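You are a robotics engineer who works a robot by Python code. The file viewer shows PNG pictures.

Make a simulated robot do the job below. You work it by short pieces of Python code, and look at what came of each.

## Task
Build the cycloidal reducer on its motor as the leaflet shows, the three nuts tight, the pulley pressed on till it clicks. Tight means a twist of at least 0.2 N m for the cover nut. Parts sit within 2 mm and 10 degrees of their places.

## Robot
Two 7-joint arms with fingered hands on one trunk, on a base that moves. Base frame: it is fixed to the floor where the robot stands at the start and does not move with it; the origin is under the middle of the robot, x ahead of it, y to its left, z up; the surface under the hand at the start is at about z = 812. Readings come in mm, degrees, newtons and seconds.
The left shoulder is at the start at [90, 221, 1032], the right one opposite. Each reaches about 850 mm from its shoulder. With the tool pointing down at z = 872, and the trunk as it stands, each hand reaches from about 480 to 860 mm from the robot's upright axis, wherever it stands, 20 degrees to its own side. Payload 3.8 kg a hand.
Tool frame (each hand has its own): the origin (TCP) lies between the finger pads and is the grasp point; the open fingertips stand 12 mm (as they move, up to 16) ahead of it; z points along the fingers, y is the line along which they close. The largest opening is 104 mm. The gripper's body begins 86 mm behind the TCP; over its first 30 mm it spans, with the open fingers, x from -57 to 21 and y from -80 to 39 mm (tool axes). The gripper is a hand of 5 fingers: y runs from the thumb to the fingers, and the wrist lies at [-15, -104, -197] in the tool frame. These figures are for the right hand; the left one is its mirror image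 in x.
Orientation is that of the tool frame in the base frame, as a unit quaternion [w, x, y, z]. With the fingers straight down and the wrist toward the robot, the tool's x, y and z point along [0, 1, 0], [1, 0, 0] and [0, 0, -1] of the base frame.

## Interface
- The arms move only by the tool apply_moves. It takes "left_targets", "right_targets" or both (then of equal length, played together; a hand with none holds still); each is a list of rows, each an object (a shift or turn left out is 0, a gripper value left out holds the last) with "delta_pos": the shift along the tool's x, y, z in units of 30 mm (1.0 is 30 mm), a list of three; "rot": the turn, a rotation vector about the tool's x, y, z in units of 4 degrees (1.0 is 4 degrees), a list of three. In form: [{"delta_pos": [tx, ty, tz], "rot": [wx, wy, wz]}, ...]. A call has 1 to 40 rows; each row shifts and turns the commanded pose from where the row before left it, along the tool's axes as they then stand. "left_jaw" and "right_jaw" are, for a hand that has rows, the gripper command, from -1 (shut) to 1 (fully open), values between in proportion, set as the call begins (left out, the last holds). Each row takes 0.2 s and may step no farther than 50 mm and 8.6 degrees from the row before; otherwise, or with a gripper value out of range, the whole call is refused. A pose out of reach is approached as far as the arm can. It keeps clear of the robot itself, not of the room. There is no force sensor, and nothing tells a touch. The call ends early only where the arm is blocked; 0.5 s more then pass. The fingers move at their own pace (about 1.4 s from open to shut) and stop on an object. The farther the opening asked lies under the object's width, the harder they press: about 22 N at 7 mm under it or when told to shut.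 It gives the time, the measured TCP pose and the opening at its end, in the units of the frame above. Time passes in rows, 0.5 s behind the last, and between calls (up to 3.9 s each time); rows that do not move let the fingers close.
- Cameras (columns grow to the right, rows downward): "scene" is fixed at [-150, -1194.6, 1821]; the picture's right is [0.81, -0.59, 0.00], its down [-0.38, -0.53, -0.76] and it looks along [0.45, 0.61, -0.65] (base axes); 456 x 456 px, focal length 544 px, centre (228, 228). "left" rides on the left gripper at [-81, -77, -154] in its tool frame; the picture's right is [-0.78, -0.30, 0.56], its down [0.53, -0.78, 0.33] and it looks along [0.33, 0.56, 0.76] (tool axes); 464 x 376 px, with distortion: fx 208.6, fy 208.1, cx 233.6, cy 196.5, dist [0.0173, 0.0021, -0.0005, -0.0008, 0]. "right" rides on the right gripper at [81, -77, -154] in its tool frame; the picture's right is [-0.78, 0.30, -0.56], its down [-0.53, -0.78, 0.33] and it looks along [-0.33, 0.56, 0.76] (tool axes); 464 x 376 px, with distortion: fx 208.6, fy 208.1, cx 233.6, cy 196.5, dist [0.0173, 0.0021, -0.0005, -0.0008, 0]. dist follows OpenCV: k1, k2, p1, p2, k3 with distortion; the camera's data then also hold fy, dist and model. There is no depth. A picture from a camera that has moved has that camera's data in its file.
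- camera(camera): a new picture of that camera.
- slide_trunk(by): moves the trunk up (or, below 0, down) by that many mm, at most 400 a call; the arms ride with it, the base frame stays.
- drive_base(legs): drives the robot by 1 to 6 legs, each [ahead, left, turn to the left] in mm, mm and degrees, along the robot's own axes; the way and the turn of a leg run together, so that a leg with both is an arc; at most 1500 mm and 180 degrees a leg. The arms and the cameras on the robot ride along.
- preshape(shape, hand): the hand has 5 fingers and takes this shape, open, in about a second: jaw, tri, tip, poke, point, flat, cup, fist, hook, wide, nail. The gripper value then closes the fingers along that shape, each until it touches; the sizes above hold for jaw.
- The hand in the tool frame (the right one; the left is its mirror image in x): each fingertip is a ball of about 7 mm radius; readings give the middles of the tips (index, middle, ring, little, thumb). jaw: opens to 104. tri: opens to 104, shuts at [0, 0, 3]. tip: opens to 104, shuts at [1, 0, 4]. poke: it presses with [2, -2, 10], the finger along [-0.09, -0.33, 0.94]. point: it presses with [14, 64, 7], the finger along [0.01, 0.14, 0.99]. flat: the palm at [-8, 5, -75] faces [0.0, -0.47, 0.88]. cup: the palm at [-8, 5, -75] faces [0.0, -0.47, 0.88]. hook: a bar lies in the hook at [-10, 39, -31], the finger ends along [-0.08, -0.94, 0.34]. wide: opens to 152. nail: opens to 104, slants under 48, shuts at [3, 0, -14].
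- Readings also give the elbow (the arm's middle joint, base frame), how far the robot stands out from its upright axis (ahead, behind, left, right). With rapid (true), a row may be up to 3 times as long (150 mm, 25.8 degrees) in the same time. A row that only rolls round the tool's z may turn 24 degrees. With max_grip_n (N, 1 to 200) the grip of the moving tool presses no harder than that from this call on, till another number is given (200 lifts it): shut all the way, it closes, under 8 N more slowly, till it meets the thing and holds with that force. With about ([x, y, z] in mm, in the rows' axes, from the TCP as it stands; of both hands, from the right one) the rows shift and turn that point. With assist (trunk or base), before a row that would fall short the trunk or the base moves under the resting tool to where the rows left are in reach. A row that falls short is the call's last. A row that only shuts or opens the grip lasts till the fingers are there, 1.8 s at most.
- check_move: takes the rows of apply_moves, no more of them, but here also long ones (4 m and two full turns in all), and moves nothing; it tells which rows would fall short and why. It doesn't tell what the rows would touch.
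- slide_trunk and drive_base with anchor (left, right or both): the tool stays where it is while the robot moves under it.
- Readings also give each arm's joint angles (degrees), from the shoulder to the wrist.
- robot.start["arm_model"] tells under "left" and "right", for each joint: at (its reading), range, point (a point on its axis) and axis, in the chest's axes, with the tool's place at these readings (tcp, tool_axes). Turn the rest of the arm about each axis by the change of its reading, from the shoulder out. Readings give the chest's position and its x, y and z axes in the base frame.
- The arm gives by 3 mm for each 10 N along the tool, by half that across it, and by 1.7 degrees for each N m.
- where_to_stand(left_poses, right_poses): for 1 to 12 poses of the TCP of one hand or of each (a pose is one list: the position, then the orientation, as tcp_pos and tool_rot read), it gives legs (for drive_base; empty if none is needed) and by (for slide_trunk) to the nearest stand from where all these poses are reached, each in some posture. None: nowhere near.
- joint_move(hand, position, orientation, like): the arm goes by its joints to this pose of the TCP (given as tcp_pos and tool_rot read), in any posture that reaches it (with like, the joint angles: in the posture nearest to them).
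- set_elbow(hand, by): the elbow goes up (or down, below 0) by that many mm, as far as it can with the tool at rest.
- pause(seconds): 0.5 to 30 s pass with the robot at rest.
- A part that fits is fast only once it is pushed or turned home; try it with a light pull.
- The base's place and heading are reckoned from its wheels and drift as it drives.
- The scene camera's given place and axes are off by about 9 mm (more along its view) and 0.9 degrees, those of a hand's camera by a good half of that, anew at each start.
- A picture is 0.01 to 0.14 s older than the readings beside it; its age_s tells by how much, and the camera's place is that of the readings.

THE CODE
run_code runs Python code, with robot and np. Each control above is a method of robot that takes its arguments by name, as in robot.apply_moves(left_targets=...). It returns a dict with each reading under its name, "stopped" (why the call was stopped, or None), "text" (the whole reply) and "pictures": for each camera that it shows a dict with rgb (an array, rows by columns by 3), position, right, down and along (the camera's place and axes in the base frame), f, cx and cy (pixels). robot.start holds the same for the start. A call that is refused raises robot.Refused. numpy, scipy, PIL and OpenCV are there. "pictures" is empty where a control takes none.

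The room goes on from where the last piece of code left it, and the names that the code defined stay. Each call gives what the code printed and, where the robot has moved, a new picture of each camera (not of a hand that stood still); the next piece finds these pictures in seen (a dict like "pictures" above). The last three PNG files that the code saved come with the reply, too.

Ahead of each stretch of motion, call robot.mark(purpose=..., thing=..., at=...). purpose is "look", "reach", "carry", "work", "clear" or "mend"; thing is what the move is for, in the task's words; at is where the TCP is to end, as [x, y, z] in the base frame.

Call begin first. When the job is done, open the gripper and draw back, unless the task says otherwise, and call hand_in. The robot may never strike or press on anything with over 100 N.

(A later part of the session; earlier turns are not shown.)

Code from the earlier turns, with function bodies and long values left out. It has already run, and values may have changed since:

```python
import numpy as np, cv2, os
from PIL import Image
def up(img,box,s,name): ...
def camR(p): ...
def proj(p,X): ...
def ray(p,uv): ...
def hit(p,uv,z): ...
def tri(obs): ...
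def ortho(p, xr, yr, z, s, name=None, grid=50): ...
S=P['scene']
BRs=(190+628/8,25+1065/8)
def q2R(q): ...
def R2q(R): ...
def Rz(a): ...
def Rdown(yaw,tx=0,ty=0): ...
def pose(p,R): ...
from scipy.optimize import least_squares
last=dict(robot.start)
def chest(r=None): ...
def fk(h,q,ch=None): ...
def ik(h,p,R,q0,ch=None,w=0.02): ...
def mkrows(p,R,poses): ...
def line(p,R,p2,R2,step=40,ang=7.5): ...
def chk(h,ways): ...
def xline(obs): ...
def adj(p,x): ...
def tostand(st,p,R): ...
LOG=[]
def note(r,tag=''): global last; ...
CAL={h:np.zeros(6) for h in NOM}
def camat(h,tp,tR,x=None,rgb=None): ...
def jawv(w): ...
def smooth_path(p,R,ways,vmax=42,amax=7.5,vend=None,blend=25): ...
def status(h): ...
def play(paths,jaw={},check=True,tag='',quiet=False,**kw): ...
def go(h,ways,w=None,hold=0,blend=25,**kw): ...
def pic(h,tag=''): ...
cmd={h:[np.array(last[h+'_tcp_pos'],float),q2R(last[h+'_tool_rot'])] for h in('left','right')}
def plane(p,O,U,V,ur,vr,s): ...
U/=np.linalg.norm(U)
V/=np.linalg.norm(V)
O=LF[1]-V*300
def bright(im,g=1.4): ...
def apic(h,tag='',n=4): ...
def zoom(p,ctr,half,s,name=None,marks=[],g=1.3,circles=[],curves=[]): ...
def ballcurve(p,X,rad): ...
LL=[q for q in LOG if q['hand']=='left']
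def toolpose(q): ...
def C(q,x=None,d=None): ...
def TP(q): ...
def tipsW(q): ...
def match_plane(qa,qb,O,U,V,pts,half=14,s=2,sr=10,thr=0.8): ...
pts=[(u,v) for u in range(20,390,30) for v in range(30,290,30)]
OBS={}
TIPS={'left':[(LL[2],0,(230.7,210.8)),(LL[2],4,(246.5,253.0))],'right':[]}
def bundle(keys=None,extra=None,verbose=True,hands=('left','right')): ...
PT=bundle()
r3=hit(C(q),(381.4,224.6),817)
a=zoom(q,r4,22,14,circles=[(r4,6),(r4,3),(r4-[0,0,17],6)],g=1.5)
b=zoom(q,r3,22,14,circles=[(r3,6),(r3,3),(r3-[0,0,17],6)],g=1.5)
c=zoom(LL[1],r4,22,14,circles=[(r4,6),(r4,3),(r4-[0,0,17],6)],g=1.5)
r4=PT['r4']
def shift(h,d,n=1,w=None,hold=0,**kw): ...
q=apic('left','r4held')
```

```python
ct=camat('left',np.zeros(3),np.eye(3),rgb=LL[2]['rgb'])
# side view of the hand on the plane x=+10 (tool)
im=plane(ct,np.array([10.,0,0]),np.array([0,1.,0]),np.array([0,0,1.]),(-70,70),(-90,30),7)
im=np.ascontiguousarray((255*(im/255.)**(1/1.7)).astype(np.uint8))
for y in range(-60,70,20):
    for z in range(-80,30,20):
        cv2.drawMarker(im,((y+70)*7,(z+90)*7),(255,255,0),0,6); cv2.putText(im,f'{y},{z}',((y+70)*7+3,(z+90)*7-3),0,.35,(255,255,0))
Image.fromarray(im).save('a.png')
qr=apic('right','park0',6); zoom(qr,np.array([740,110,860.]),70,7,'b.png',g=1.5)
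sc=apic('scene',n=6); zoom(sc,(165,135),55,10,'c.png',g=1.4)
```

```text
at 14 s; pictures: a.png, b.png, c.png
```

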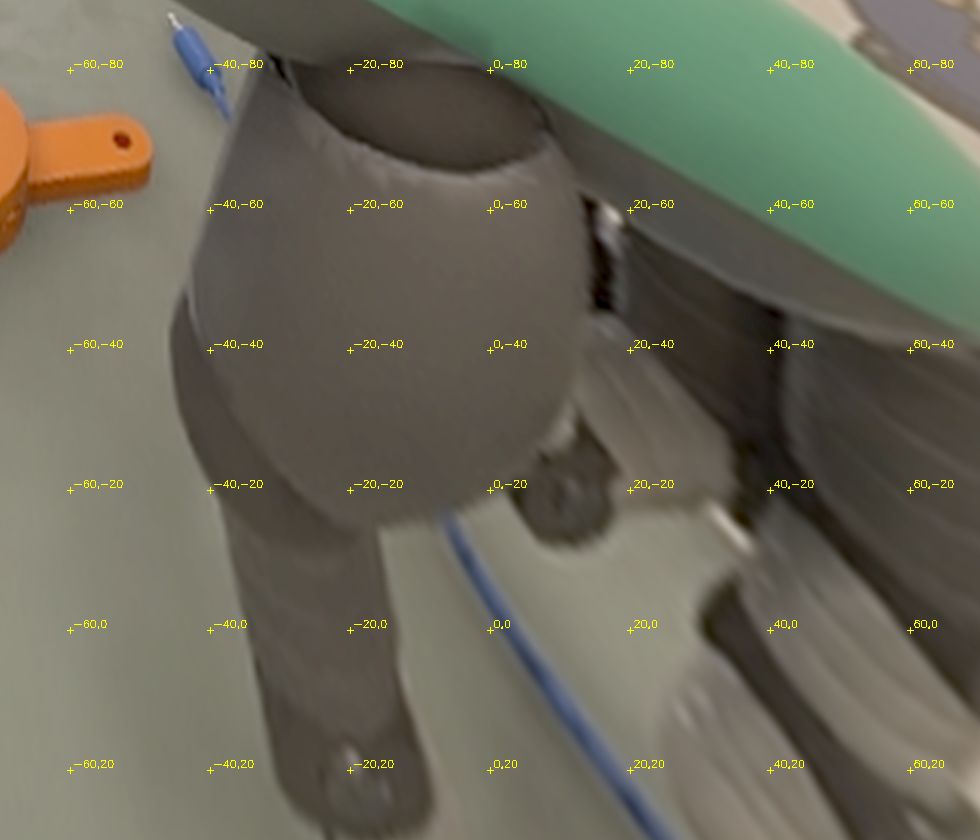

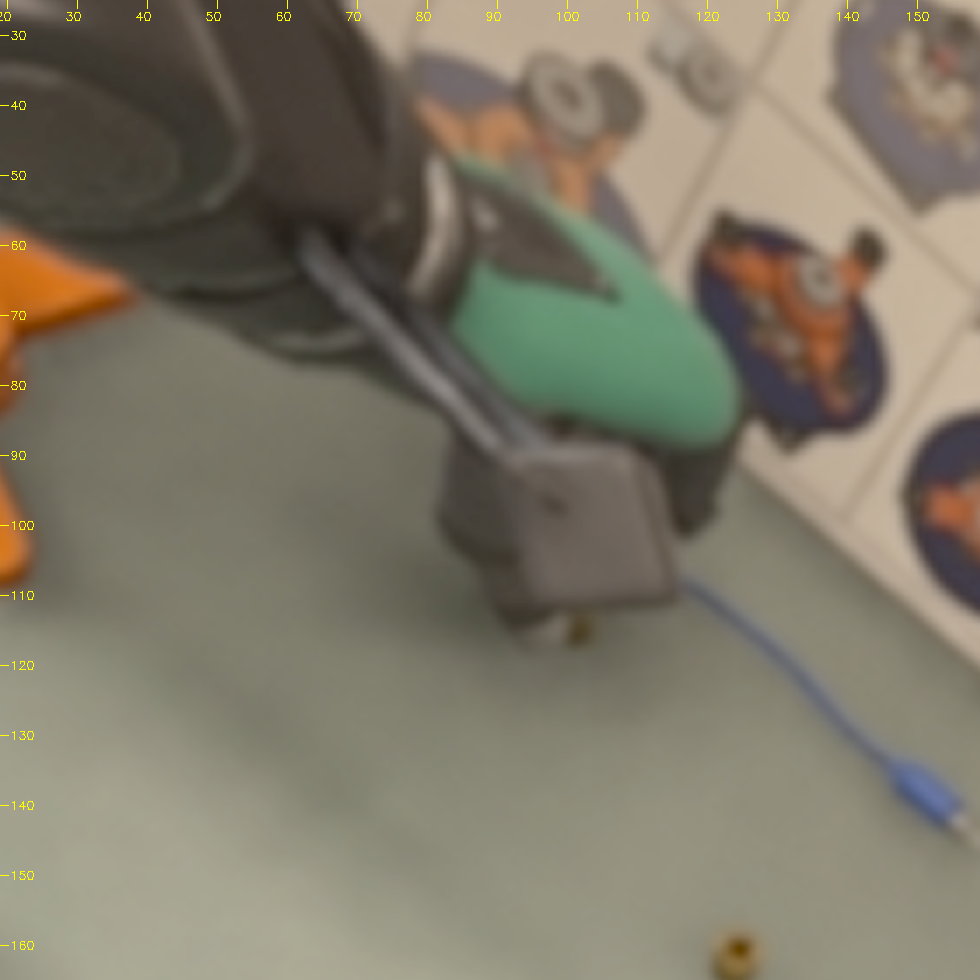

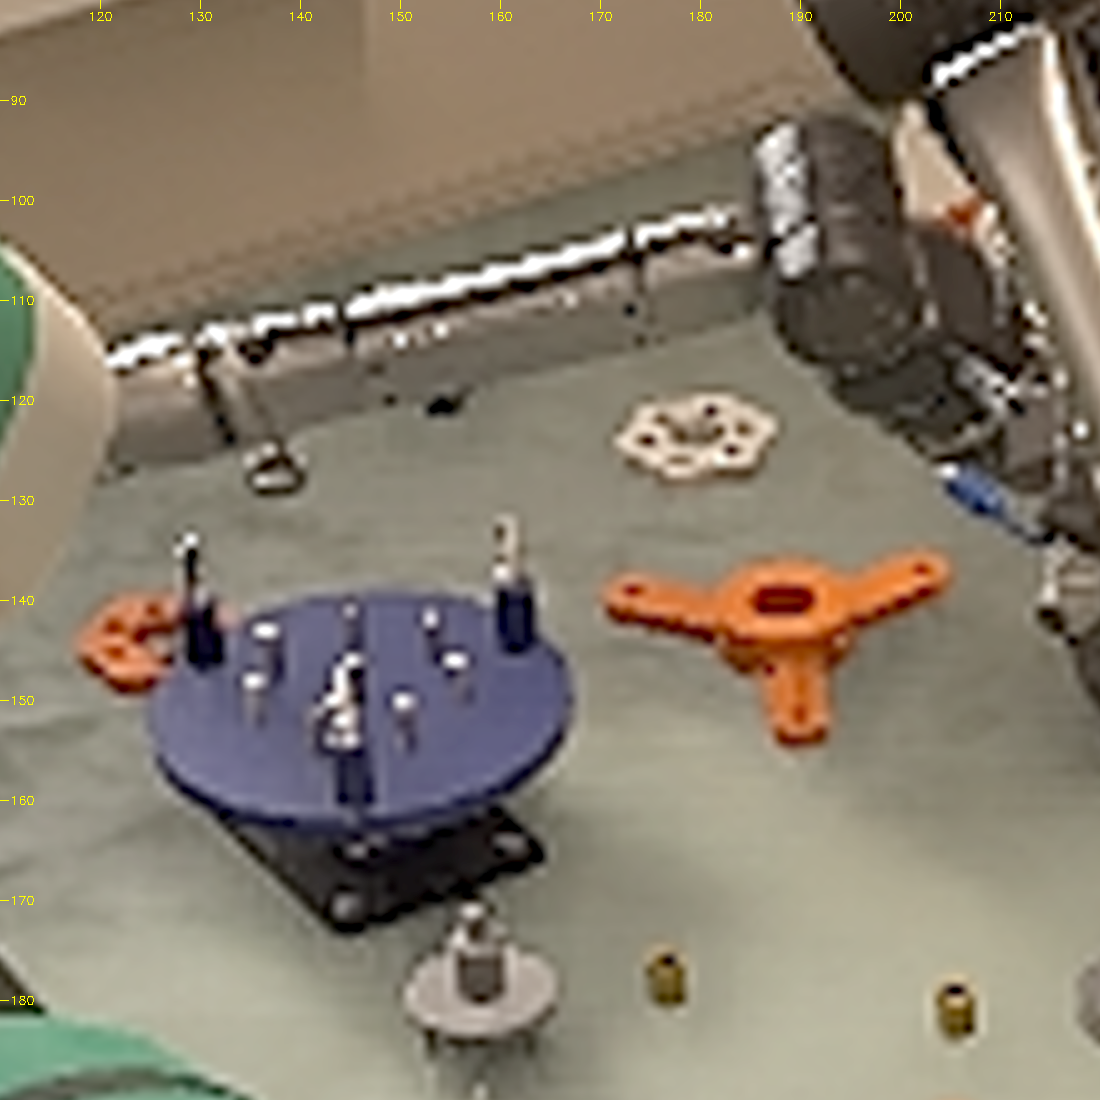

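```python
S0=dict(S); S0['rgb']=sc['rgb']
q0=LL[0]; q2=LL[2]
pairs=[((100+1062/5,90+290/5),hit(C(q2),(263.2,52.5),808)),((100+1122/5,90+349/5),hit(C(q2),(311.5,15.5),806)),((205.5,178.8),r3),((100+631/5,90+303/5),r4),((202.3,137.0),PT['covF']),
 ((173.3,139.0),hit(C(q0),(250.0,181.2),810)),((190,151.2),hit(C(q0),(285.2,156.4),810)),((176.6,176.2),hit(C(q0),(200+633/4-.4,50+458/4-.4),817)),((100+390/5,90+529/5),hit(C(q0),(200+949/4-.4,50+410/4-.4),816)),((179.6,123.2),hit(C(LL[1]),(238.8,347.5),806)),(BRs,PT['BR'])]
for uv,X in pairs: print(np.round(X,1))
s=least_squares(lambda x:np.r_[np.concatenate([proj(adj(S,x),X)-uv for uv,X in pairs]),x[:3]/9*.5,x[3:]/.9*.5],np.zeros(6))
print(s.x.round(2),s.fun.round(1)); SX=s.x; S2=adj(S0,SX)
for n,a,b in [('postF',(271.3,174.3),(160.7,131.9)),('postL',(264.8,228),(128.8,133.6)),('postFbase',(281.5,183.2),(161.6,144.2)),('postLbase',(277,233.6),(130.4,145.6)),('pin10',(280,193.6),(153.1,141.9)),('pin-41',(294.5,188.3),(155.6,146.0)),('pin-90',(307.3,195.7),(150.3,150.1)),('pin166',(295,222.2),(135.4,148.1)),('pin114',(279.7,219.6),(136.6,143.0)),('pin62',(273.5,206.9),(145,141.1))]:
    X,res=tri([(C(q0),a),(S2,b)]); print(n,X.round(1),res)
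```

```text
[1022.4  -53.   808. ]
[1002.7 -129.7  806. ]
[708.8  -2.5 817. ]
[762.4 101.2 817.4]
[753.5 233.7 810.3]
[663.2 282.8 810. ]
[664.8 177.  810. ]
[546.5  73.6 817. ]
[495.2 -20.4 816. ]
[740.9 365.5 806. ]
[866.6  -3.6 799.5]
[ 54.84 -29.01  27.8    0.13   1.3    2.01] [-1.6  0.9 -3.1  1.7 22.1 -8.1 -2.6  0.5 -1.3  0.  -1.   0.1 -2.   1.1
 -3.6  0.5 -4.3  1.4 -0.1  0.7 -2.3  1.2  3.  -1.6  1.5  0.1  0.7  1.1]
postF [584.5 211.7 899.7] [array([-1. , -1.5]), array([-0.7,  0.8])]
postL [494.1 266.2 900.2] [array([-0.5, -1.3]), array([-0.6,  0.4])]
postFbase [581.9 209.4 854.8] [array([-0.6, -1.1]), array([-0.5,  0.5])]
postLbase [491.2 262.7 856.3] [array([-0.5, -1.4]), array([-0.7,  0.4])]
pin10 [556.2 219.9 867.7] [array([-0.8, -1.4]), array([-0.7,  0.6])]
pin-41 [549.4 190.7 868.8] [array([-1. , -1.7]), array([-0.9,  0.7])]
pin-90 [522.4 177.9 869.9] [array([-1., -2.]), array([-1. ,  0.8])]
pin166 [489.6 219.9 868.9] [array([-0.8, -1.8]), array([-0.9,  0.5])]
pin114 [506.7 242.5 871.1] [array([-0.6, -1.3]), array([-0.6,  0.4])]
pin62 [538.5 243.8 866. ] [array([-0.5, -1.1]), array([-0.5,  0.4])]
at 14 s; pictures: none, as the robot has not moved
```

```python
pairs[2]=((100+657/5-.4,90+399/5-.4),r3)
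pairs.append(((205.5,178.8),hit(C(q0),(200+693/4-.4,50+279/4-.4),817)))
s=least_squares(lambda x:np.r_[np.concatenate([proj(adj(S,x),X)-uv for uv,X in pairs]),x[:3]/9*.5,x[3:]/.9*.5],np.zeros(6))
print(s.x.round(2),s.fun.round(1)); SX=s.x; S2=adj(S0,SX)
MM={}
for n,a,b in [('postF',(271.3,174.3),(160.7,131.9)),('postL',(264.8,228),(128.8,133.6)),('postFbase',(281.5,183.2),(161.6,144.2)),('postLbase',(277,233.6),(130.4,145.6)),('pin10',(280,193.6),(153.1,141.9)),('pin-41',(294.5,188.3),(155.6,146.0)),('pin-90',(307.3,195.7),(150.3,150.1)),('pin166',(295,222.2),(135.4,148.1)),('pin114',(279.7,219.6),(136.6,143.0)),('pin62',(273.5,206.9),(145,141.1))]:
    X,res=tri([(C(q0),a),(S2,b)]); print(n,X.round(1),res); MM[n]=X
```

```text
[-3.42  1.51  2.23  0.31  0.31  0.39] [ 0.4 -0.2 -0.4  0.2  0.1  0.1 -0.3 -0.4 -0.1 -0.4  0.1 -0.2 -0.1  0.4
 -0.4 -0.5  0.1  0.2  0.1  0.6  0.2  0.1  0.1  0.1 -0.2  0.1  0.1  0.2
  0.2  0.2]
postF [578.5 211.1 901.8] [array([0.1, 0.1]), array([ 0.1, -0.1])]
postL [490.3 266.2 900.5] [array([0.2, 0.5]), array([ 0.2, -0.1])]
postFbase [576.7 209.  856.8] [array([0.2, 0.4]), array([ 0.2, -0.2])]
postLbase [487.7 262.8 856.9] [array([0. , 0.1]), array([ 0.1, -0. ])]
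pin10 [551.1 219.6 869.5] [array([0.1, 0.2]), array([ 0.1, -0.1])]
pin-41 [543.9 190.7 870.6] [array([0. , 0.1]), array([ 0., -0.])]
pin-90 [517.  178.1 871.4] [array([0. , 0.1]), array([ 0., -0.])]
pin166 [485.3 220.2 869.7] [array([0.1, 0.2]), array([ 0.1, -0.1])]
pin114 [502.6 242.5 872. ] [array([0.2, 0.4]), array([ 0.2, -0.1])]
pin62 [534.1 243.4 867.4] [array([0.2, 0.4]), array([ 0.2, -0.2])]
at 14 s; pictures: none, as the robot has not moved
```

```python
MC=np.array([519.,210.]); ZP=855.
def pol(r,a,z=None):
    v=MC+r*np.array([np.cos(np.radians(a)),np.sin(np.radians(a))]); return v if z is None else np.r_[v,z]
PA=[16,-35.4,-86.9,-138.3,170.3,118.9,67.4]; PA=[a-1.5 for a in PA]; POSTA=[1,121,-119]
def handballs(h,w):
    B=[]
    def cap(a,b,ra,rb):
        for t in np.linspace(0,1,7): B.append(np.r_[np.array(a)*(1-t)+np.array(b)*t,ra*(1-t)+rb*t])
    u=w/2+7
    cap((0,u,4),(-2,u+13,-14),7,9); cap((-2,u+13,-14),(-4,u*.6+36,-38),9,10)
    cap((0,-u,3),(0,-u-14,-18),8,10); cap((0,-u-14,-18),(-5,-u*.6-34,-55),10,15)
    for x,z in((10,-31),(26,-36),(40,-42)): cap((x,-2,z),(x,32,z),9,9)
    B=np.array(B)
    if h=='right': B[:,0]*=-1
    return B
def clear(h,tp,R,w,cyls):
    B=handballs(h,w); W=tp+B[:,:3]@R.T; out=[]
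    for c,rad,top in cyls:
        dr=np.linalg.norm(W[:,:2]-c[:2],axis=1)-rad; dz=W[:,2]-top
        d=np.where(dz>0,np.hypot(np.maximum(dr,0),dz),dr)-B[:,3]; out.append(d.min())
    return min(out)
def posts(): return [(pol(60,a),6,ZP+25) for a in POSTA]+[(pol(60,a),2.5,ZP+47) for a in POSTA]
for h,yaws in(('left',range(-70,71,10)),('right',range(0,81,10))):
    print(h,'   ',' '.join(f'{y:4d}' for y in yaws))
    for i,a in enumerate(PA):
        cy=posts()+[(pol(33,b),6,ZP+15) for b in PA if b!=a]+[(MC,3,ZP+17)]
        print(f'{i} {a:6.0f}',' '.join(f'{clear(h,pol(33,a,ZP+12.5),Rdown(y),20,cy):4.0f}' for y in yaws))
```

```text
left      -70  -60  -50  -40  -30  -20  -10    0   10   20   30   40   50   60   70
0     14   -7   -6   -7   -9   -9  -10  -13   -9   -4   -2    0    3   -0   -4   -6
1    -37   -1   -2   -2   -2   -2   -6   -7   -6   -5   -6   -8   -9   -3   -3   -5
2    -88    1    2   -1   -5   -7   -7   -5   -2   -3   -8  -14   -8   -3    1    4
3   -140   -7   -5   -2   -4   -6   -6   -5   -2    1    3   -1   -3   -2   -3   -7
4    169   -6   -5   -2    2    2   -1   -3   -2   -1   -1   -1   -4   -7   -6   -5
5    117   -8  -13  -13   -8   -4   -2   -5   -6   -6   -6   -8   -8   -8   -8   -7
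6     66   -2   -5   -6   -6   -4   -3   -6   -7   -6   -4   -0    3    0   -2   -2
right        0   10   20   30   40   50   60   70   80
0     14   -8  -10   -5   -5   -7   -7   -8   -7   -7
1    -37   -1   -4   -7  -10   -5   -5   -4   -8   -7
2    -88   -2   -4   -6  -11  -11   -6    0    1   -2
3   -140   -6   -3    1   -2   -3   -1   -3   -7  -11
4    169   -0    3    1   -3   -5   -6   -5   -3   -9
5    117   -6   -5   -3   -2   -5   -7   -6   -4   -1
6     66   -7   -6   -4   -0    3    0   -2   -2   -0
at 14 s; pictures: none, as the robot has not moved
```

```python
qh=LOG[[i for i,q in enumerate(LOG) if q['tag']=='r4held'][0]]
def showmodel(q,B,name,ctr=(215,225),half=70,s=7):
    tp,R=TP(q); return zoom(q,ctr,half,s,name,curves=[ballcurve(q,tp+R@b[:3],b[3]) for b in B],g=1.9)
a=showmodel(qh,handballs('left',8)[::3],None); b=zoom(qh,(215,225),70,7,g=1.9)
Image.fromarray(np.hstack([a,b])).save('a.png')
zoom(S0|{'rgb':S['rgb']},(105,75),40,12,'b.png')
```

```text
at 14 s; pictures: a.png, b.png
```

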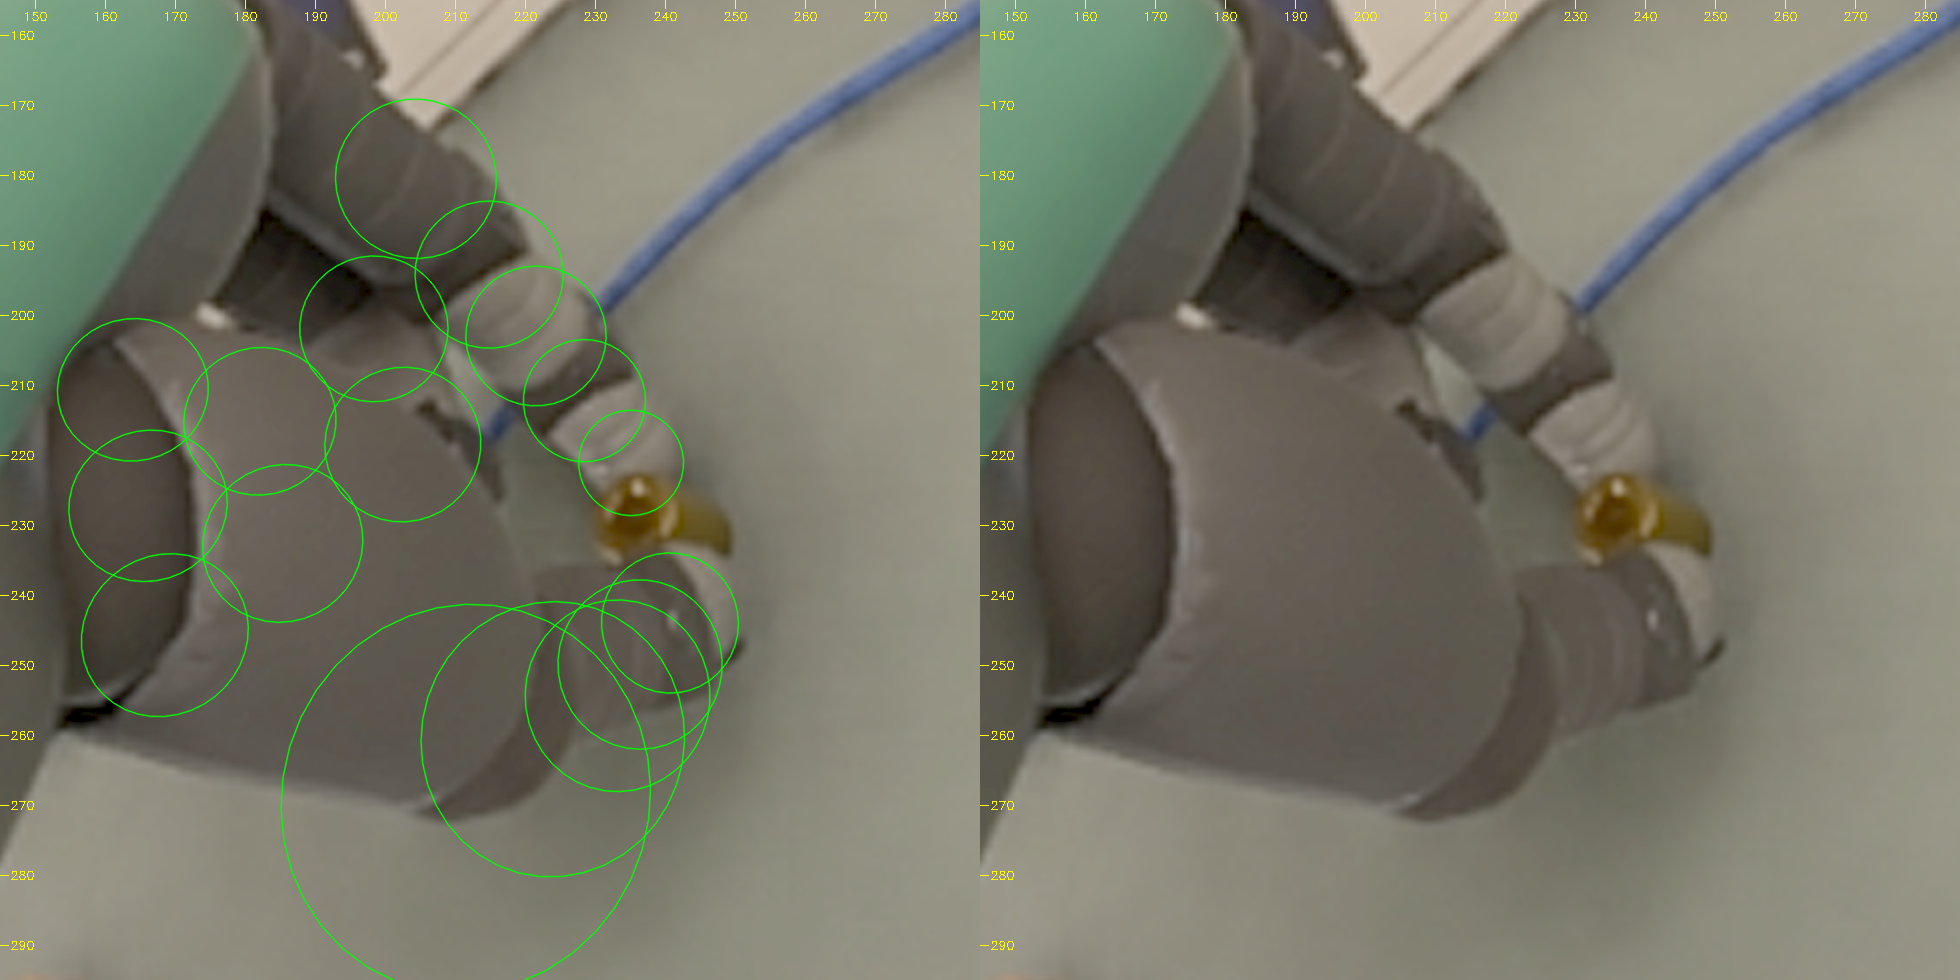

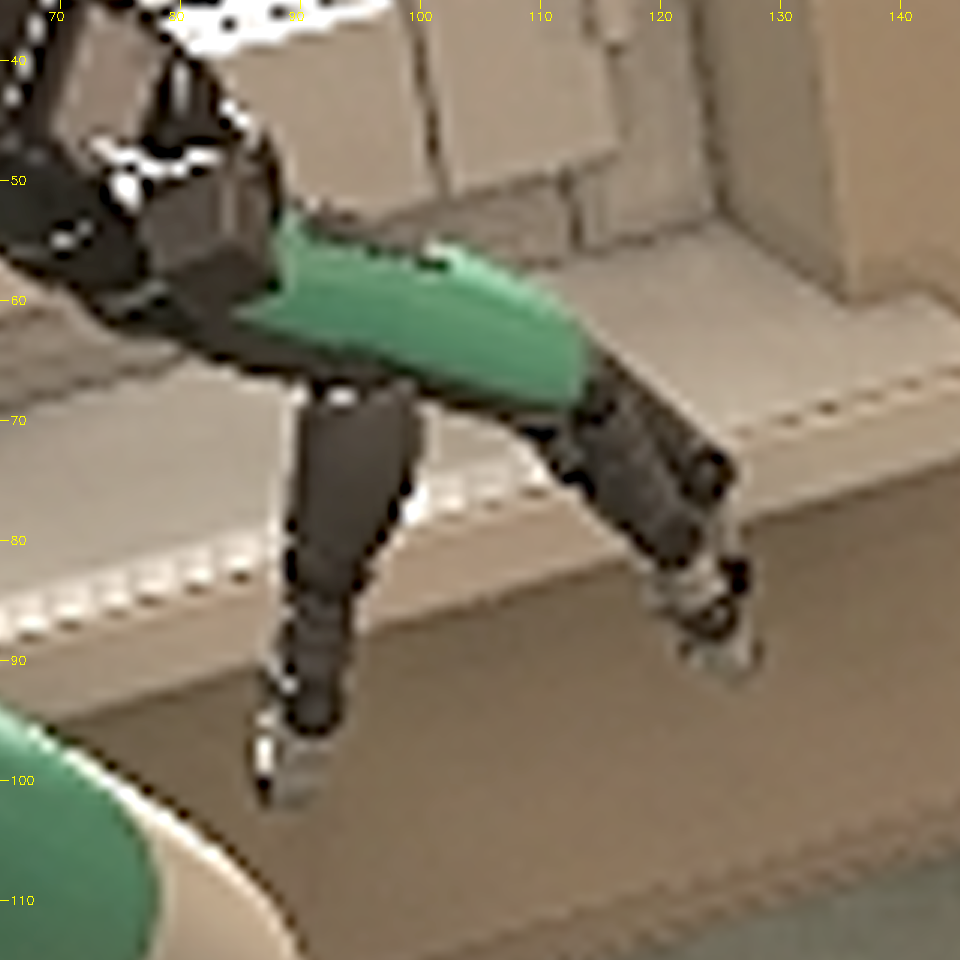

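```python
def handballs(h,w):
    B=[]
    def cap(a,b,ra,rb):
        for t in np.linspace(0,1,7): B.append(np.r_[np.array(a)*(1-t)+np.array(b)*t,ra*(1-t)+rb*t])
    u=w/2+7
    cap((0,u,4),(-1,u+11,-14),7,8.5); cap((-1,u+11,-14),(-3,u*.6+33,-38),8.5,10)
    cap((0,-u,3),(0,-u-9,-17),7.5,9); cap((0,-u-9,-17),(-3,-u*.6-25,-50),9,13)
    for x,z in((10,-31),(26,-37),(39,-43)): cap((x,2,z),(x,30,z),8.5,8.5)
    B=np.array(B)
    if h=='right': B[:,0]*=-1
    return B
for dz in (15,20):
  print('TCP over plate',dz)
  for h,yaws in(('left',range(-70,71,10)),('right',range(0,81,10))):
    print(h,'   ',' '.join(f'{y:4d}' for y in yaws))
    for i,a in enumerate(PA):
        cy=posts()+[(pol(33,b),6,ZP+15) for b in PA if b!=a]+[(MC,3,ZP+17)]
        print(f'{i} {a:6.0f}',' '.join(f'{clear(h,pol(33,a,ZP+dz),Rdown(y),16,cy):4.0f}' for y in yaws))
```

```text
TCP over plate 15
left      -70  -60  -50  -40  -30  -20  -10    0   10   20   30   40   50   60   70
0     14   -4   -3   -4   -8   -8   -7  -10   -6   -3    1    5    5    2   -0   -2
1    -37    3    3    2    2   -0   -3   -4   -2   -3   -2   -7   -8   -2   -0   -2
2    -88    5    4    1   -1   -2   -2   -1    1   -1   -5   -6   -5   -0    3    6
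3   -140   -2   -1    1   -1   -3   -3   -2    0    3    5    3    2    2   -3   -7
4    169   -3   -2    1    4    5    3    2    2    3    3    1   -2   -3   -3   -1
5    117   -7  -11  -10   -6   -3    0   -2   -3   -3   -1   -3   -4   -4   -4   -3
6     66   -0   -2   -3   -3   -1    0   -1   -2   -2   -0    2    5    5    4    3
right        0   10   20   30   40   50   60   70   80
0     14   -8   -9   -4   -3   -3   -4   -4   -3   -3
1    -37    2   -0   -6   -9   -4   -3   -1   -4   -3
2    -88    1   -1   -3   -6   -6   -3    2    5    3
3   -140   -1    2    4    2    2    3   -0   -5   -9
4    169    3    6    3    0   -2   -3   -3   -1   -5
5    117   -3   -2   -1    1   -1   -2   -2   -1    2
6     66   -2   -2   -0    2    5    5    4    3    5
TCP over plate 20
left      -70  -60  -50  -40  -30  -20  -10    0   10   20   30   40   50   60   70
0     14    2    1   -2   -4   -4   -7  -10   -5   -1    2    6    6    4    2    1
1    -37    4    7    6    5    3    2    2    1   -2   -1   -6   -6   -1    2    0
2    -88    7    5    3    1    1    0    1    3    1   -2   -4   -3    1    4    7
3   -140    1    1    3    1   -0   -0    1    2    5    7    5    5    3   -1   -6
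4    169   -0    1    3    5    7    5    5    5    7    5    2    1   -0   -0    1
5    117   -6  -10   -9   -5   -2    2    1   -0    0    1    2    1    0    1    2
6     66    2    0   -0    0    2    2    1    0    1    2    4    6    7    6    6
right        0   10   20   30   40   50   60   70   80
0     14   -4   -4   -3    0    2    2    2    1    0
1    -37    4    1   -5   -6   -3   -2   -0    0   -0
2    -88    3    1   -1   -4   -4   -1    3    7    5
3   -140    3    5    7    5    5    4    1   -4   -8
4    169    6    7    4    2    1   -0    0    1   -2
5    117   -0    0    2    3    1    0    1    2    3
6     66    0    1    2    4    6    7    6    6    7
at 14 s; pictures: none, as the robot has not moved
```

```python
cy=posts()+[(pol(33,b),2.5,ZP+16) for b in PA if b!=PA[5]]+[(MC,3,ZP+17)]
print({y:round(clear('left',pol(33,PA[5],ZP+20),Rdown(y),16,cy),1) for y in range(-30,71,5)})
def held_center(q,uv,ztool):
    ct=camat(q['hand'],np.zeros(3),np.eye(3)); return hit(ct,uv,ztool)
Hold=held_center(qh,(235.1,229.2),TP(qh)[0][2]-r4[2]); print('roller top in tool',Hold)
robot.mark(purpose='carry',thing='roller',at=list(pol(33,PA[5],ZP+20)))
go('left',[((760,103,850),Rdown(-5),25),((700,130,930),Rdown(-8)),(pol(33,PA[5],930),Rdown(-18))],hold=1)
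q=apic('left','m1')
zoom(q,(280,230),80,7,'a.png',marks=[pol(33,a,871) for a in PA]+[pol(60,a,902) for a in POSTA]+[np.r_[MC,872]],g=1.5)
```

```text
{-30: np.float64(-1.5), -25: np.float64(0.0), -20: np.float64(1.6), -15: np.float64(3.3), -10: np.float64(3.1), -5: np.float64(2.5), 0: np.float64(2.2), 5: np.float64(2.1), 10: np.float64(2.4), 15: np.float64(3.0), 20: np.float64(3.5), 25: np.float64(2.4), 30: np.float64(1.7), 35: np.float64(1.5), 40: np.float64(1.5), 45: np.float64(1.5), 50: np.float64(1.5), 55: np.float64(1.5), 60: np.float64(1.5), 65: np.float64(1.5), 70: np.float64(1.6)}
roller top in tool [-0.71553842  0.10345561 -2.85674805]
left tcp [500.9 235.7 930.6] err [-2.9 -3.6  0.6] roterr [0.12 0.23 0.02] w 8.4 elbow [139.2, 431.2, 1009.7] q [ 80  76 -44 123  86 -75  16]
at 16 s; pictures: scene, left, a.png
```

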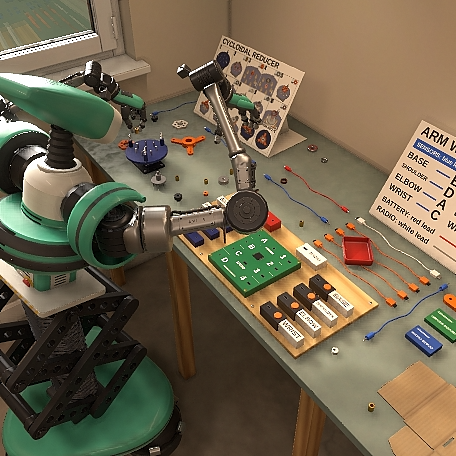

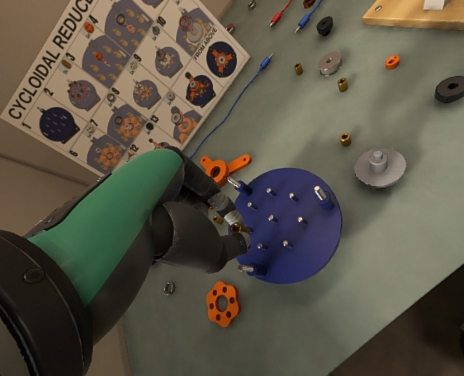

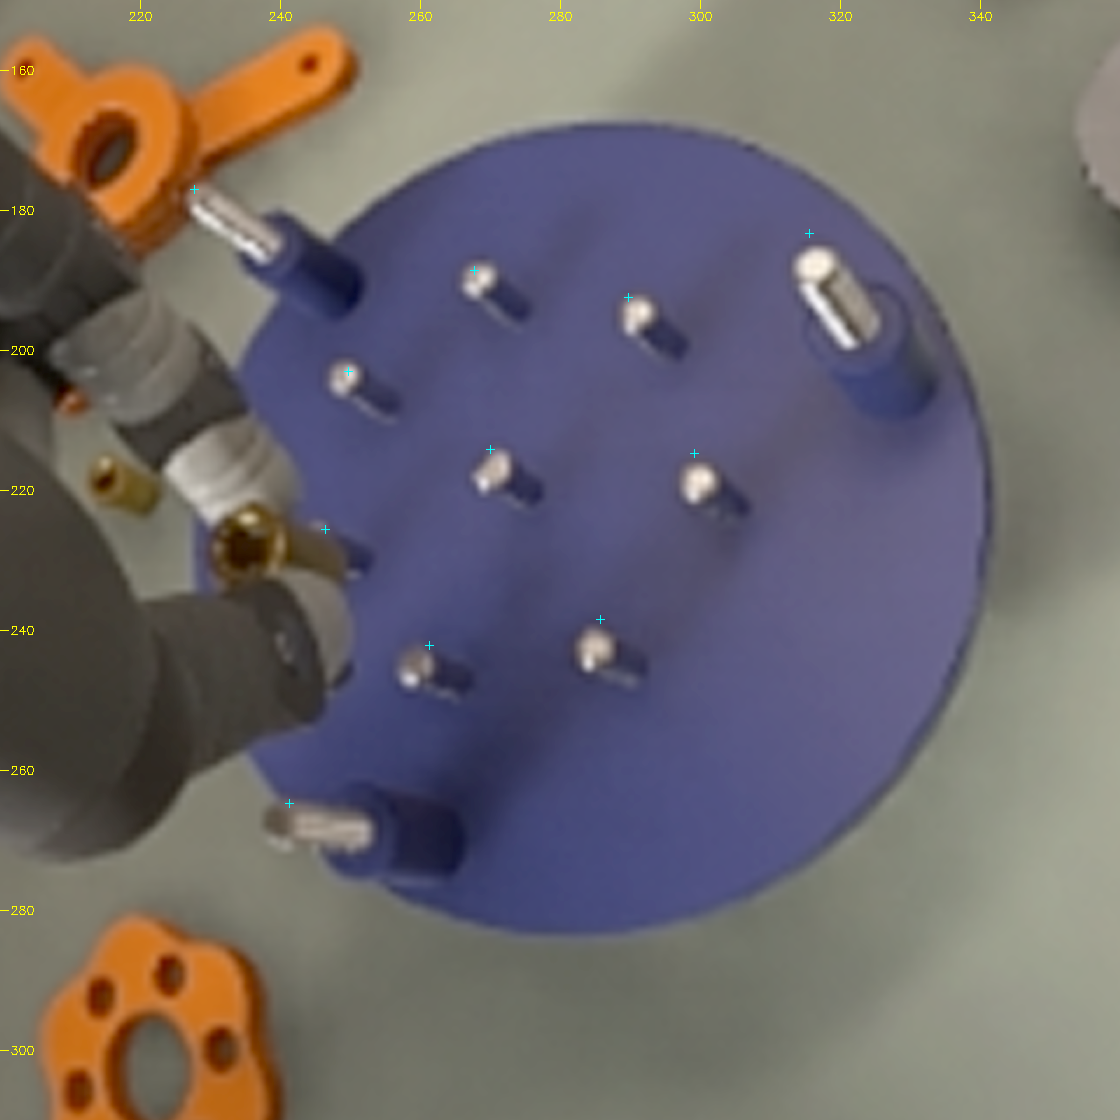

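```python
def blob(q,uv,rad=4,dark=False,it=3,ch=None):
    im=q['rgb'].astype(float); g=im.mean(2) if ch is None else im@np.array(ch,float)
    if dark: g=-g
    uv=np.array(uv,float)
    for _ in range(it):
        x0,y0=int(round(uv[0]))-rad-2,int(round(uv[1]))-rad-2
        xs,ys=np.meshgrid(np.arange(x0,x0+2*rad+5),np.arange(y0,y0+2*rad+5))
        w=g[np.clip(ys,0,g.shape[0]-1),np.clip(xs,0,g.shape[1]-1)]
        m=np.clip(rad+.5-np.hypot(xs-uv[0],ys-uv[1]),0,1)
        lo=np.percentile(w[m>0],15); hi=w[m>0].max()
        ww=np.clip((w-lo)/(hi-lo)-0.25,0,0.35)*m
        uv=np.array([(ww*xs).sum(),(ww*ys).sum()])/ww.sum()
    return uv
qm=q
start_p={0:(280,193.6),1:(294.5,188.3),2:(307.3,195.7),3:(308,211.2),4:(295,222.2),5:(279.7,219.6),6:(273.5,206.9),'c':(291,205.3)}
m1_p={0:(249.3,204.2),1:(268.2,190),2:(291,195),3:(300,219),4:(285,243),5:(259.4,245.4),'c':(270.3,217.3)}
for k in m1_p: OBS['pin%s'%k]=[(q0,blob(q0,start_p[k],3,ch=(1,1,0))),(qm,blob(qm,m1_p[k],4,ch=(1,1,0)))]
OBS['covR']=[(q0,blob(q0,(285.2,156.4),2,True)),(qm,blob(qm,(244.2,159),2,True))]
OBS['covF'].append((qm,blob(qm,(203.3,160.2),2,True)))
for n,X in dict(r1=(546.5,73.6,817),r2=(611,0,817),r3=r3).items():
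    OBS[n]=[(a,blob(a,proj(C(a),np.array(X,float)),3,True)) for a in (q0,qm)]
qg=[a for a in LOG if a['tag']=='r4grasp'][0]
OBS['r3']+=[(LL[2],(381.4,224.6)),(qg,blob(qg,proj(C(qg),r3),7,True))]
OBS['r4'].append((qg,(234.3,232.4)))
OBS['covF'].append((qg,blob(qg,proj(C(qg),PT['covF']),3,True)))
for qb in (qm,qg):
    ms=match_plane(LL[1],qb,O,U,V,pts,thr=0.88); print(len(ms))
    for k,ua,ub,mx in ms: OBS.setdefault(('lf',)+k,[(LL[1],ua)]).append((qb,ub))
# thin out leaflet points
lf=[k for k in OBS if isinstance(k,tuple)]; lf.sort(key=lambda k:-len(OBS[k]))
for k in lf[45:]: del OBS[k]
PT=bundle()
for k,v in PT.items():
    if isinstance(k,str): print(k,v.round(1),[np.round(proj(C(a),v)-uv,1).tolist() for a,uv in OBS[k]])
```

```text
70
29
left [ 5.83 -1.76 -0.63  0.09 -0.84 -0.58] sd [1.09 1.04 1.82 0.13 0.16 0.14]
right [-0.  0. -0. -0.  0.  0.] sd [4.  4.  4.  0.5 0.5 0.5]
  l leaflet [ 0.36 -0.55 -0.44  0.09  0.14 -0.14] 47 med 0.12
  l start [-0.94  2.56 -0.01 -0.06 -0.09 -0.32] 59 med 0.14
  l m1 [-0.27 -0.04 -0.18 -0.04  0.11  0.13] 57 med 0.14
  l r4hover [ 0.35 -1.05  0.92  0.08 -0.15 -0.32] 41 med 0.15
  l r4grasp [-0.4   1.51 -0.3  -0.09 -0.03  0.44] 31 med 0.19
r4 [760.7  99.  821.3] [[-1.2, -0.6], [0.0, 0.3], [-0.5, 0.6], [0.5, -2.3]]
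covF [752.1 231.3 810.8] [[-0.3, -0.3], [-0.3, 0.5], [0.1, 1.4], [0.5, -1.9], [0.0, -2.4]]
BR [865.1  -6.1 803.1] [[-0.4, -0.1], [0.1, 0.0]]
pin0 [558.9 220.9 856.9] [[-0.2, 0.1], [0.1, -0.1]]
pin1 [552.5 190.3 855.8] [[0.1, 0.0], [-0.0, 0.0]]
pin2 [518.7 177.1 866.7] [[0.3, 0.1], [-0.2, -0.0]]
pin3 [491.7 190.5 866.5] [[0.2, 0.4], [-0.2, -0.1]]
pin4 [469.8 213.6 907.1] [[0.0, 0.7], [-0.0, -0.2]]
pin5 [500.9 242.5 871.9] [[-0.1, 1.3], [-0.0, -0.2]]
pinc [530.7 214.7 841.8] [[0.0, 0.0], [-0.0, 0.0]]
covR [679.  178.5 794.1] [[-0.4, 0.0], [0.2, -0.1]]
r1 [546.3  71.9 818. ] [[-0.4, -0.5], [0.3, 0.2]]
r2 [610.5   2.8 819.5] [[-1.1, -0.4], [0.6, 0.1]]
r3 [709.9  -3.3 815.8] [[-1.4, -0.1], [0.3, 0.2], [-2.8, 0.4], [0.4, -0.4]]
at 16 s; pictures: none, as the robot has not moved
```

```python
import inspect
for k,v in PT.items():
    if not isinstance(k,str): print(k[1:],round(float((v-O)@np.cross(U,V)),1),[(a['tag'][:4],np.round(proj(C(a),v)-uv,1).tolist()) for a,uv in OBS[k] if np.abs(proj(C(a),v)-uv).max()>0.45])
```

```text
(50, 30) -17.7 []
(80, 60) -15.2 []
(140, 90) -11.4 [('r4ho', [-0.3, -0.6])]
(140, 120) -9.8 []
(140, 150) -7.7 []
(140, 180) -7.2 []
(170, 90) -12.1 []
(170, 150) -7.8 []
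(170, 180) -6.7 []
(200, 60) -0.0 [('star', [-0.9, -0.6]), ('m1', [0.4, 0.8])]
(200, 90) -11.6 []
(200, 120) -9.3 []
(200, 150) -8.1 []
(200, 180) -5.4 []
(200, 210) -4.1 []
(230, 60) -13.7 []
(230, 90) -11.3 []
(230, 120) -9.1 []
(230, 150) -6.7 [('r4gr', [-0.1, -0.5])]
(230, 180) -5.5 [('r4ho', [0.5, 0.4])]
(230, 210) -3.5 []
(260, 60) -13.1 []
(260, 90) -11.5 []
(260, 120) -9.6 []
(260, 150) -7.0 []
(260, 180) -5.6 []
(260, 210) -2.5 []
(290, 90) -10.7 []
(290, 120) -8.7 []
(290, 180) -4.6 [('r4ho', [-0.1, -0.7])]
(290, 210) -2.9 []
(290, 240) 0.1 []
(290, 270) 1.2 []
(320, 120) -8.5 []
(320, 180) -4.3 []
(320, 210) -2.6 []
(320, 240) -0.6 [('r4gr', [-0.0, 0.5])]
(320, 270) 1.2 [('r4gr', [-0.0, 0.6])]
(350, 150) -6.7 []
(350, 180) -4.5 []
(350, 210) -2.5 []
(350, 240) -0.6 []
(350, 270) 1.4 [('r4gr', [-0.1, 0.5])]
(380, 210) -2.5 []
(380, 240) -1.0 [('r4gr', [-0.0, 0.6])]
at 16 s; pictures: none, as the robot has not moved
```

```python
def showobs(keys,name='a.png',half=12,s=6,per=10):
    ims=[]
    for k in keys:
        for a,uv in OBS[k]:
            im=zoom(a,uv,half,s,marks=[np.array(uv)],g=1.5)
            if k in PT:
                u=(proj(C(a),PT[k])-np.round(np.array(uv)-half))*s; cv2.circle(im,(int(u[0]),int(u[1])),3,(255,0,255),1)
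            cv2.putText(im,f"{k} {a['tag']}",(20,2*half*s-6),0,.42,(255,255,255),1); ims.append(im)
    while len(ims)%per: ims.append(ims[0]*0)
    Image.fromarray(np.vstack([np.hstack(ims[i:i+per]) for i in range(0,len(ims),per)])).save(name)
showobs([k for k in OBS if isinstance(k,str)])
```

```text
at 16 s; pictures: a.png
```

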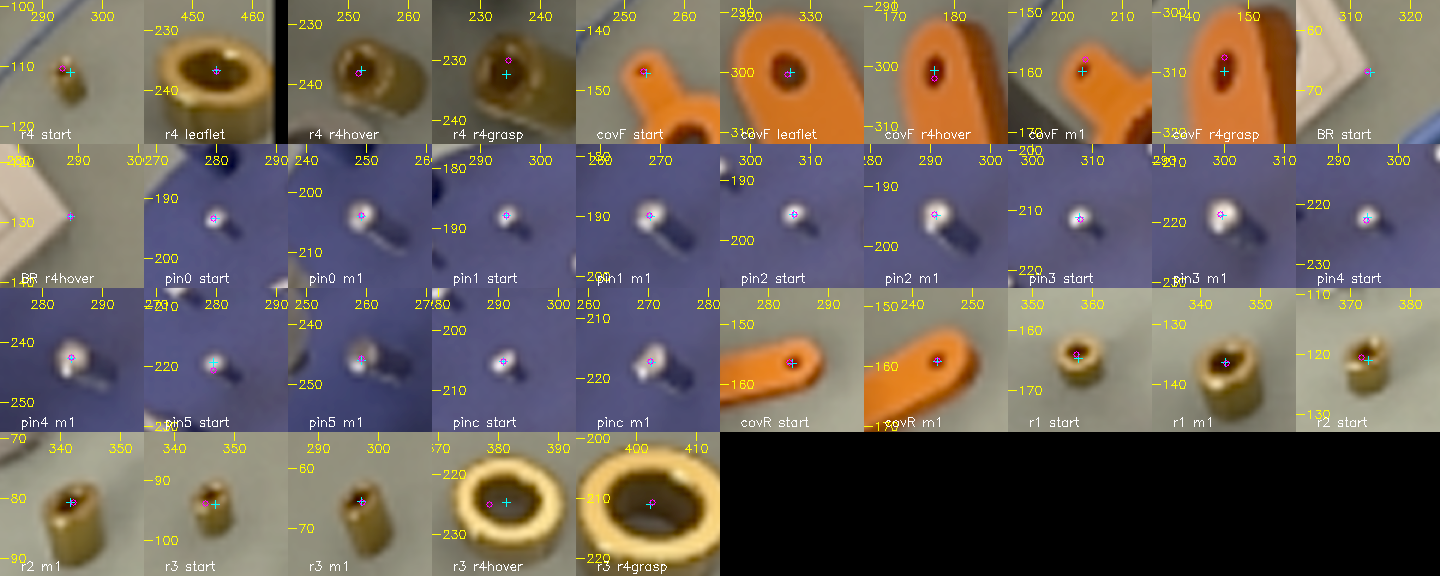

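```python
def bundle(keys=None,extra=None,verbose=True,sig=0.35,fix=(),nx=0,x0x=None,robust=True):
    keys=keys or list(OBS)
    pics=[]
    for k in keys:
        for q,_ in OBS[k]:
            if not any(q is a for a in pics): pics.append(q)
    X0=np.array([tri([(C(q),uv) for q,uv in OBS[k]])[0] if len(OBS[k])>1 else hit(C(OBS[k][0][0]),OBS[k][0][1],860) for k in keys])
    per=[[(j,uv) for j,k in enumerate(keys) for q,uv in OBS[k] if q is a] for a in pics]
    per=[(np.array([j for j,_ in l]),np.array([uv for _,uv in l],float)) for l in per]
    n1=12+6*len(pics); n2=n1+3*len(keys)
    def un(x): return {'left':x[:6],'right':x[6:12]},x[12:n1].reshape(-1,6),x[n1:n2].reshape(-1,3),x[n2:]
    W=[np.ones((len(js),1)) for js,_ in per]
    def f(x):
        cal,D,X,E=un(x); r=[]
        for a,d,(js,uv),w in zip(pics,D,per,W): r.append((w*(proj(C(a,cal[a['hand']],d),X[js])-uv)).ravel()/sig)
        for a,d in zip(pics,D): r.append(d/(np.array([2,2,.6,.15,.15,.3]) if a['tag']=='start' else np.array([.45,.45,.45,.12,.12,.12])))
        for h in cal:
            r.append((cal[h]-CAL[h])*1e3 if h in fix else cal[h]/np.array([4,4,4,.5,.5,.5]))
            for q,i,uv in TIPS[h]: r.append((proj(camat(h,np.zeros(3),np.eye(3),cal[h]),q['tips'][i])-uv)/1.0)
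        if extra: r.append(np.atleast_1d(extra(dict(zip(keys,X)),E)))
        return np.concatenate(r)
    x=np.r_[CAL['left'],CAL['right'],np.concatenate([a.get('d',np.zeros(6)) for a in pics]),X0.ravel(),x0x if x0x is not None else []]
    for it in range(7):
        r=f(x); J=np.array([(f(x+1e-3*e)-r)/1e-3 for e in np.eye(len(x))]).T
        H=J.T@J+1e-6*np.eye(len(x)); dx=-np.linalg.solve(H,J.T@r); x=x+dx
        cal,D,X,E=un(x)
        if it>=2 and robust:
            for i,(a,d,(js,uv)) in enumerate(zip(pics,D,per)):
                e=np.linalg.norm(proj(C(a,cal[a['hand']],d),X[js])-uv,axis=1,keepdims=True); W[i]=1/np.sqrt(1+(e/(2*sig))**2)
        if it>=4 and np.abs(dx).max()<.05: break
    sd=np.sqrt(np.diag(np.linalg.inv(H)))
    for h in CAL: CAL[h]=cal[h].copy()
    for a,d in zip(pics,D): a['d']=d.copy()
    if verbose:
        for h,o in(('left',0),('right',6)): print(h,CAL[h].round(2),'sd',sd[o:o+6].round(2))
        for a,d,(js,uv) in zip(pics,D,per):
            e=np.linalg.norm(proj(C(a),X[js])-uv,axis=1); print(' ',a['hand'][0],a['tag'],d.round(2),len(js),'med',np.median(e).round(2),'max',e.max().round(1))
        if len(E): print('extra',E.round(2),'sd',sd[n2:].round(2))
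    global EX; EX=E
    return dict(zip(keys,X))
def motor_extra(X,E):
    cx,cy,rad,a0,z=E[:5]; r=[]
    for i in range(7):
        k='pin%d'%i
        if k in X:
            a=np.radians(a0-i*360/7); r+=list((X[k]-[cx+rad*np.cos(a),cy+rad*np.sin(a),z])/0.1)
    r+=list((X['pinc'][:2]-[cx,cy])/.3)
    for k in('r1','r2','r3'): r.append((X[k][2]-X['r4'][2])/.2)
    r.append((X['covR'][2]-X['covF'][2])/.2)
    return np.array(r)
sk=[k for k in OBS if isinstance(k,str)]
PT=bundle(sk,extra=motor_extra,x0x=[519,210,33,14.5,870])
for k,v in PT.items():
    if isinstance(k,str): print(k,v.round(1),[np.round(proj(C(a),v)-uv,1).tolist() for a,uv in OBS[k]])
```

```text
left [ 5.94 -1.98  1.58 -0.13 -0.29 -0.15] sd [1.25 1.17 1.93 0.16 0.27 0.14]
right [-0.  0. -0. -0.  0.  0.] sd [4.  4.  4.  0.5 0.5 0.5]
  l start [-2.28  0.77  0.39 -0.15 -0.12  0.37] 14 med 0.24 max 0.7
  l leaflet [-0.08  0.12 -0.06  0.05  0.01 -0.06] 2 med 0.21 max 0.2
  l r4hover [-0.13  0.01 -0.01 -0.01 -0.    0.06] 4 med 0.13 max 0.2
  l r4grasp [ 0.01 -0.12  0.01  0.01 -0.   -0.04] 3 med 0.1 max 0.2
  l m1 [ 0.32 -0.05 -0.16  0.05  0.04 -0.  ] 12 med 0.18 max 0.7
extra [520.07 212.94  34.64  12.16 866.44] sd [2.76 1.2  0.7  0.31 5.1 ]
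r4 [762.9 101.4 816.5] [[-0.6, 0.3], [0.0, 0.2], [0.1, -0.1], [-0.0, -0.2]]
covF [754.5 234.3 808.9] [[-0.1, -0.2], [-0.1, -0.2], [0.0, 0.2], [0.3, 0.1], [0.0, 0.0]]
BR [863.4  -3.1 803.4] [[0.3, 0.1], [-0.1, -0.0]]
pin0 [553.9 220.2 866.4] [[0.0, -0.1], [0.0, 0.0]]
pin1 [546.9 191.  866.4] [[0.0, 0.1], [-0.2, -0.1]]
pin2 [519.6 178.3 866.4] [[0.2, -0.1], [-0.2, 0.1]]
pin3 [492.7 191.7 866.4] [[0.0, 0.2], [0.1, -0.1]]
pin4 [486.4 221.1 866.4] [[0.0, 0.3], [-0.1, 0.0]]
pin5 [505.4 244.3 866.4] [[-0.2, 0.3], [0.2, -0.7]]
pinc [520.1 212.9 865. ] [[-0.1, 0.1], [0.0, -0.0]]
covR [667.5 179.5 808.9] [[0.1, 0.1], [-0.1, -0.1]]
r1 [547.1  73.6 816.5] [[-0.1, -0.3], [0.1, 0.2]]
r2 [611.7   3.5 816.5] [[-0.0, -0.4], [0.1, 0.3]]
r3 [709.   -2.2 816.5] [[-0.2, -0.6], [-0.2, -0.1], [0.0, 0.0], [0.0, 0.1]]
at 16 s; pictures: none, as the robot has not moved
```

```python
for k in [k for k in OBS if isinstance(k,tuple)]: del OBS[k]
def mx2(X,E): return np.r_[motor_extra(X,E),(E[4]-869.5)/1.5,(X['r4'][2]-815.5)/1.0]
PT=bundle(extra=mx2,x0x=[519,210,33,14.5,870])
print(PT['pin5'],PT['r4'])
def err(h,q=None):
    q=q or [a for a in LOG if a['hand']==h][-1]
    return TP(q)[0]-cmd[h][0]
Hold=held_center(qm,(235.0,228.6),TP(qh)[0][2]-PT['r4'][2]); print(Hold,err('left'))
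R=Rdown(-13); tgt=np.r_[PT['pin5'][:2],889]-np.r_[(R@Hold)[:2],0]-err('left')
print(tgt)
go('left',[(np.r_[tgt[:2],915],R),(tgt,R,15)],hold=1)
q=apic('left','m2')
zoom(q,(270,230),70,8,'a.png',marks=[PT['pin%d'%i] for i in range(6)]+[PT['pinc']],g=1.5)
```

```text
left [ 6.08 -1.76  2.12 -0.12 -0.25 -0.14] sd [1.17 0.98 1.05 0.16 0.25 0.14]
right [-0.  0. -0. -0.  0.  0.] sd [4.  4.  4.  0.5 0.5 0.5]
  l start [-2.37  0.83  0.4  -0.16 -0.14  0.36] 14 med 0.24 max 0.7
  l leaflet [-0.1   0.13 -0.09  0.05  0.01 -0.06] 2 med 0.21 max 0.3
  l r4hover [-0.12 -0.02 -0.01 -0.01 -0.    0.06] 4 med 0.13 max 0.2
  l r4grasp [ 0.01 -0.11 -0.01  0.01 -0.   -0.04] 3 med 0.1 max 0.2
  l m1 [ 0.32 -0.04 -0.13  0.07  0.04 -0.  ] 12 med 0.16 max 0.6
extra [518.59 212.79  34.18  12.14 869.23] sd [1.11 0.83 0.3  0.31 1.43]
[504.13689747 243.78029637 869.23288159] [763.23711675 101.71444303 815.72206651]
[ 0.23335224  1.58590442 -1.15623699] [-2.57009232 -4.27136322 -0.03730666]
[505.10923917 248.18103902 889.03730666]
left tcp [503.6 245.3 886.8] err [-1.5 -2.9 -2.2] roterr [-0.25 -0.05 -0.24] w 8.4 elbow [119.5, 435.5, 1010.2] q [ 74  80 -46 125  80 -68  21]
at 17 s; pictures: scene, left, a.png
```

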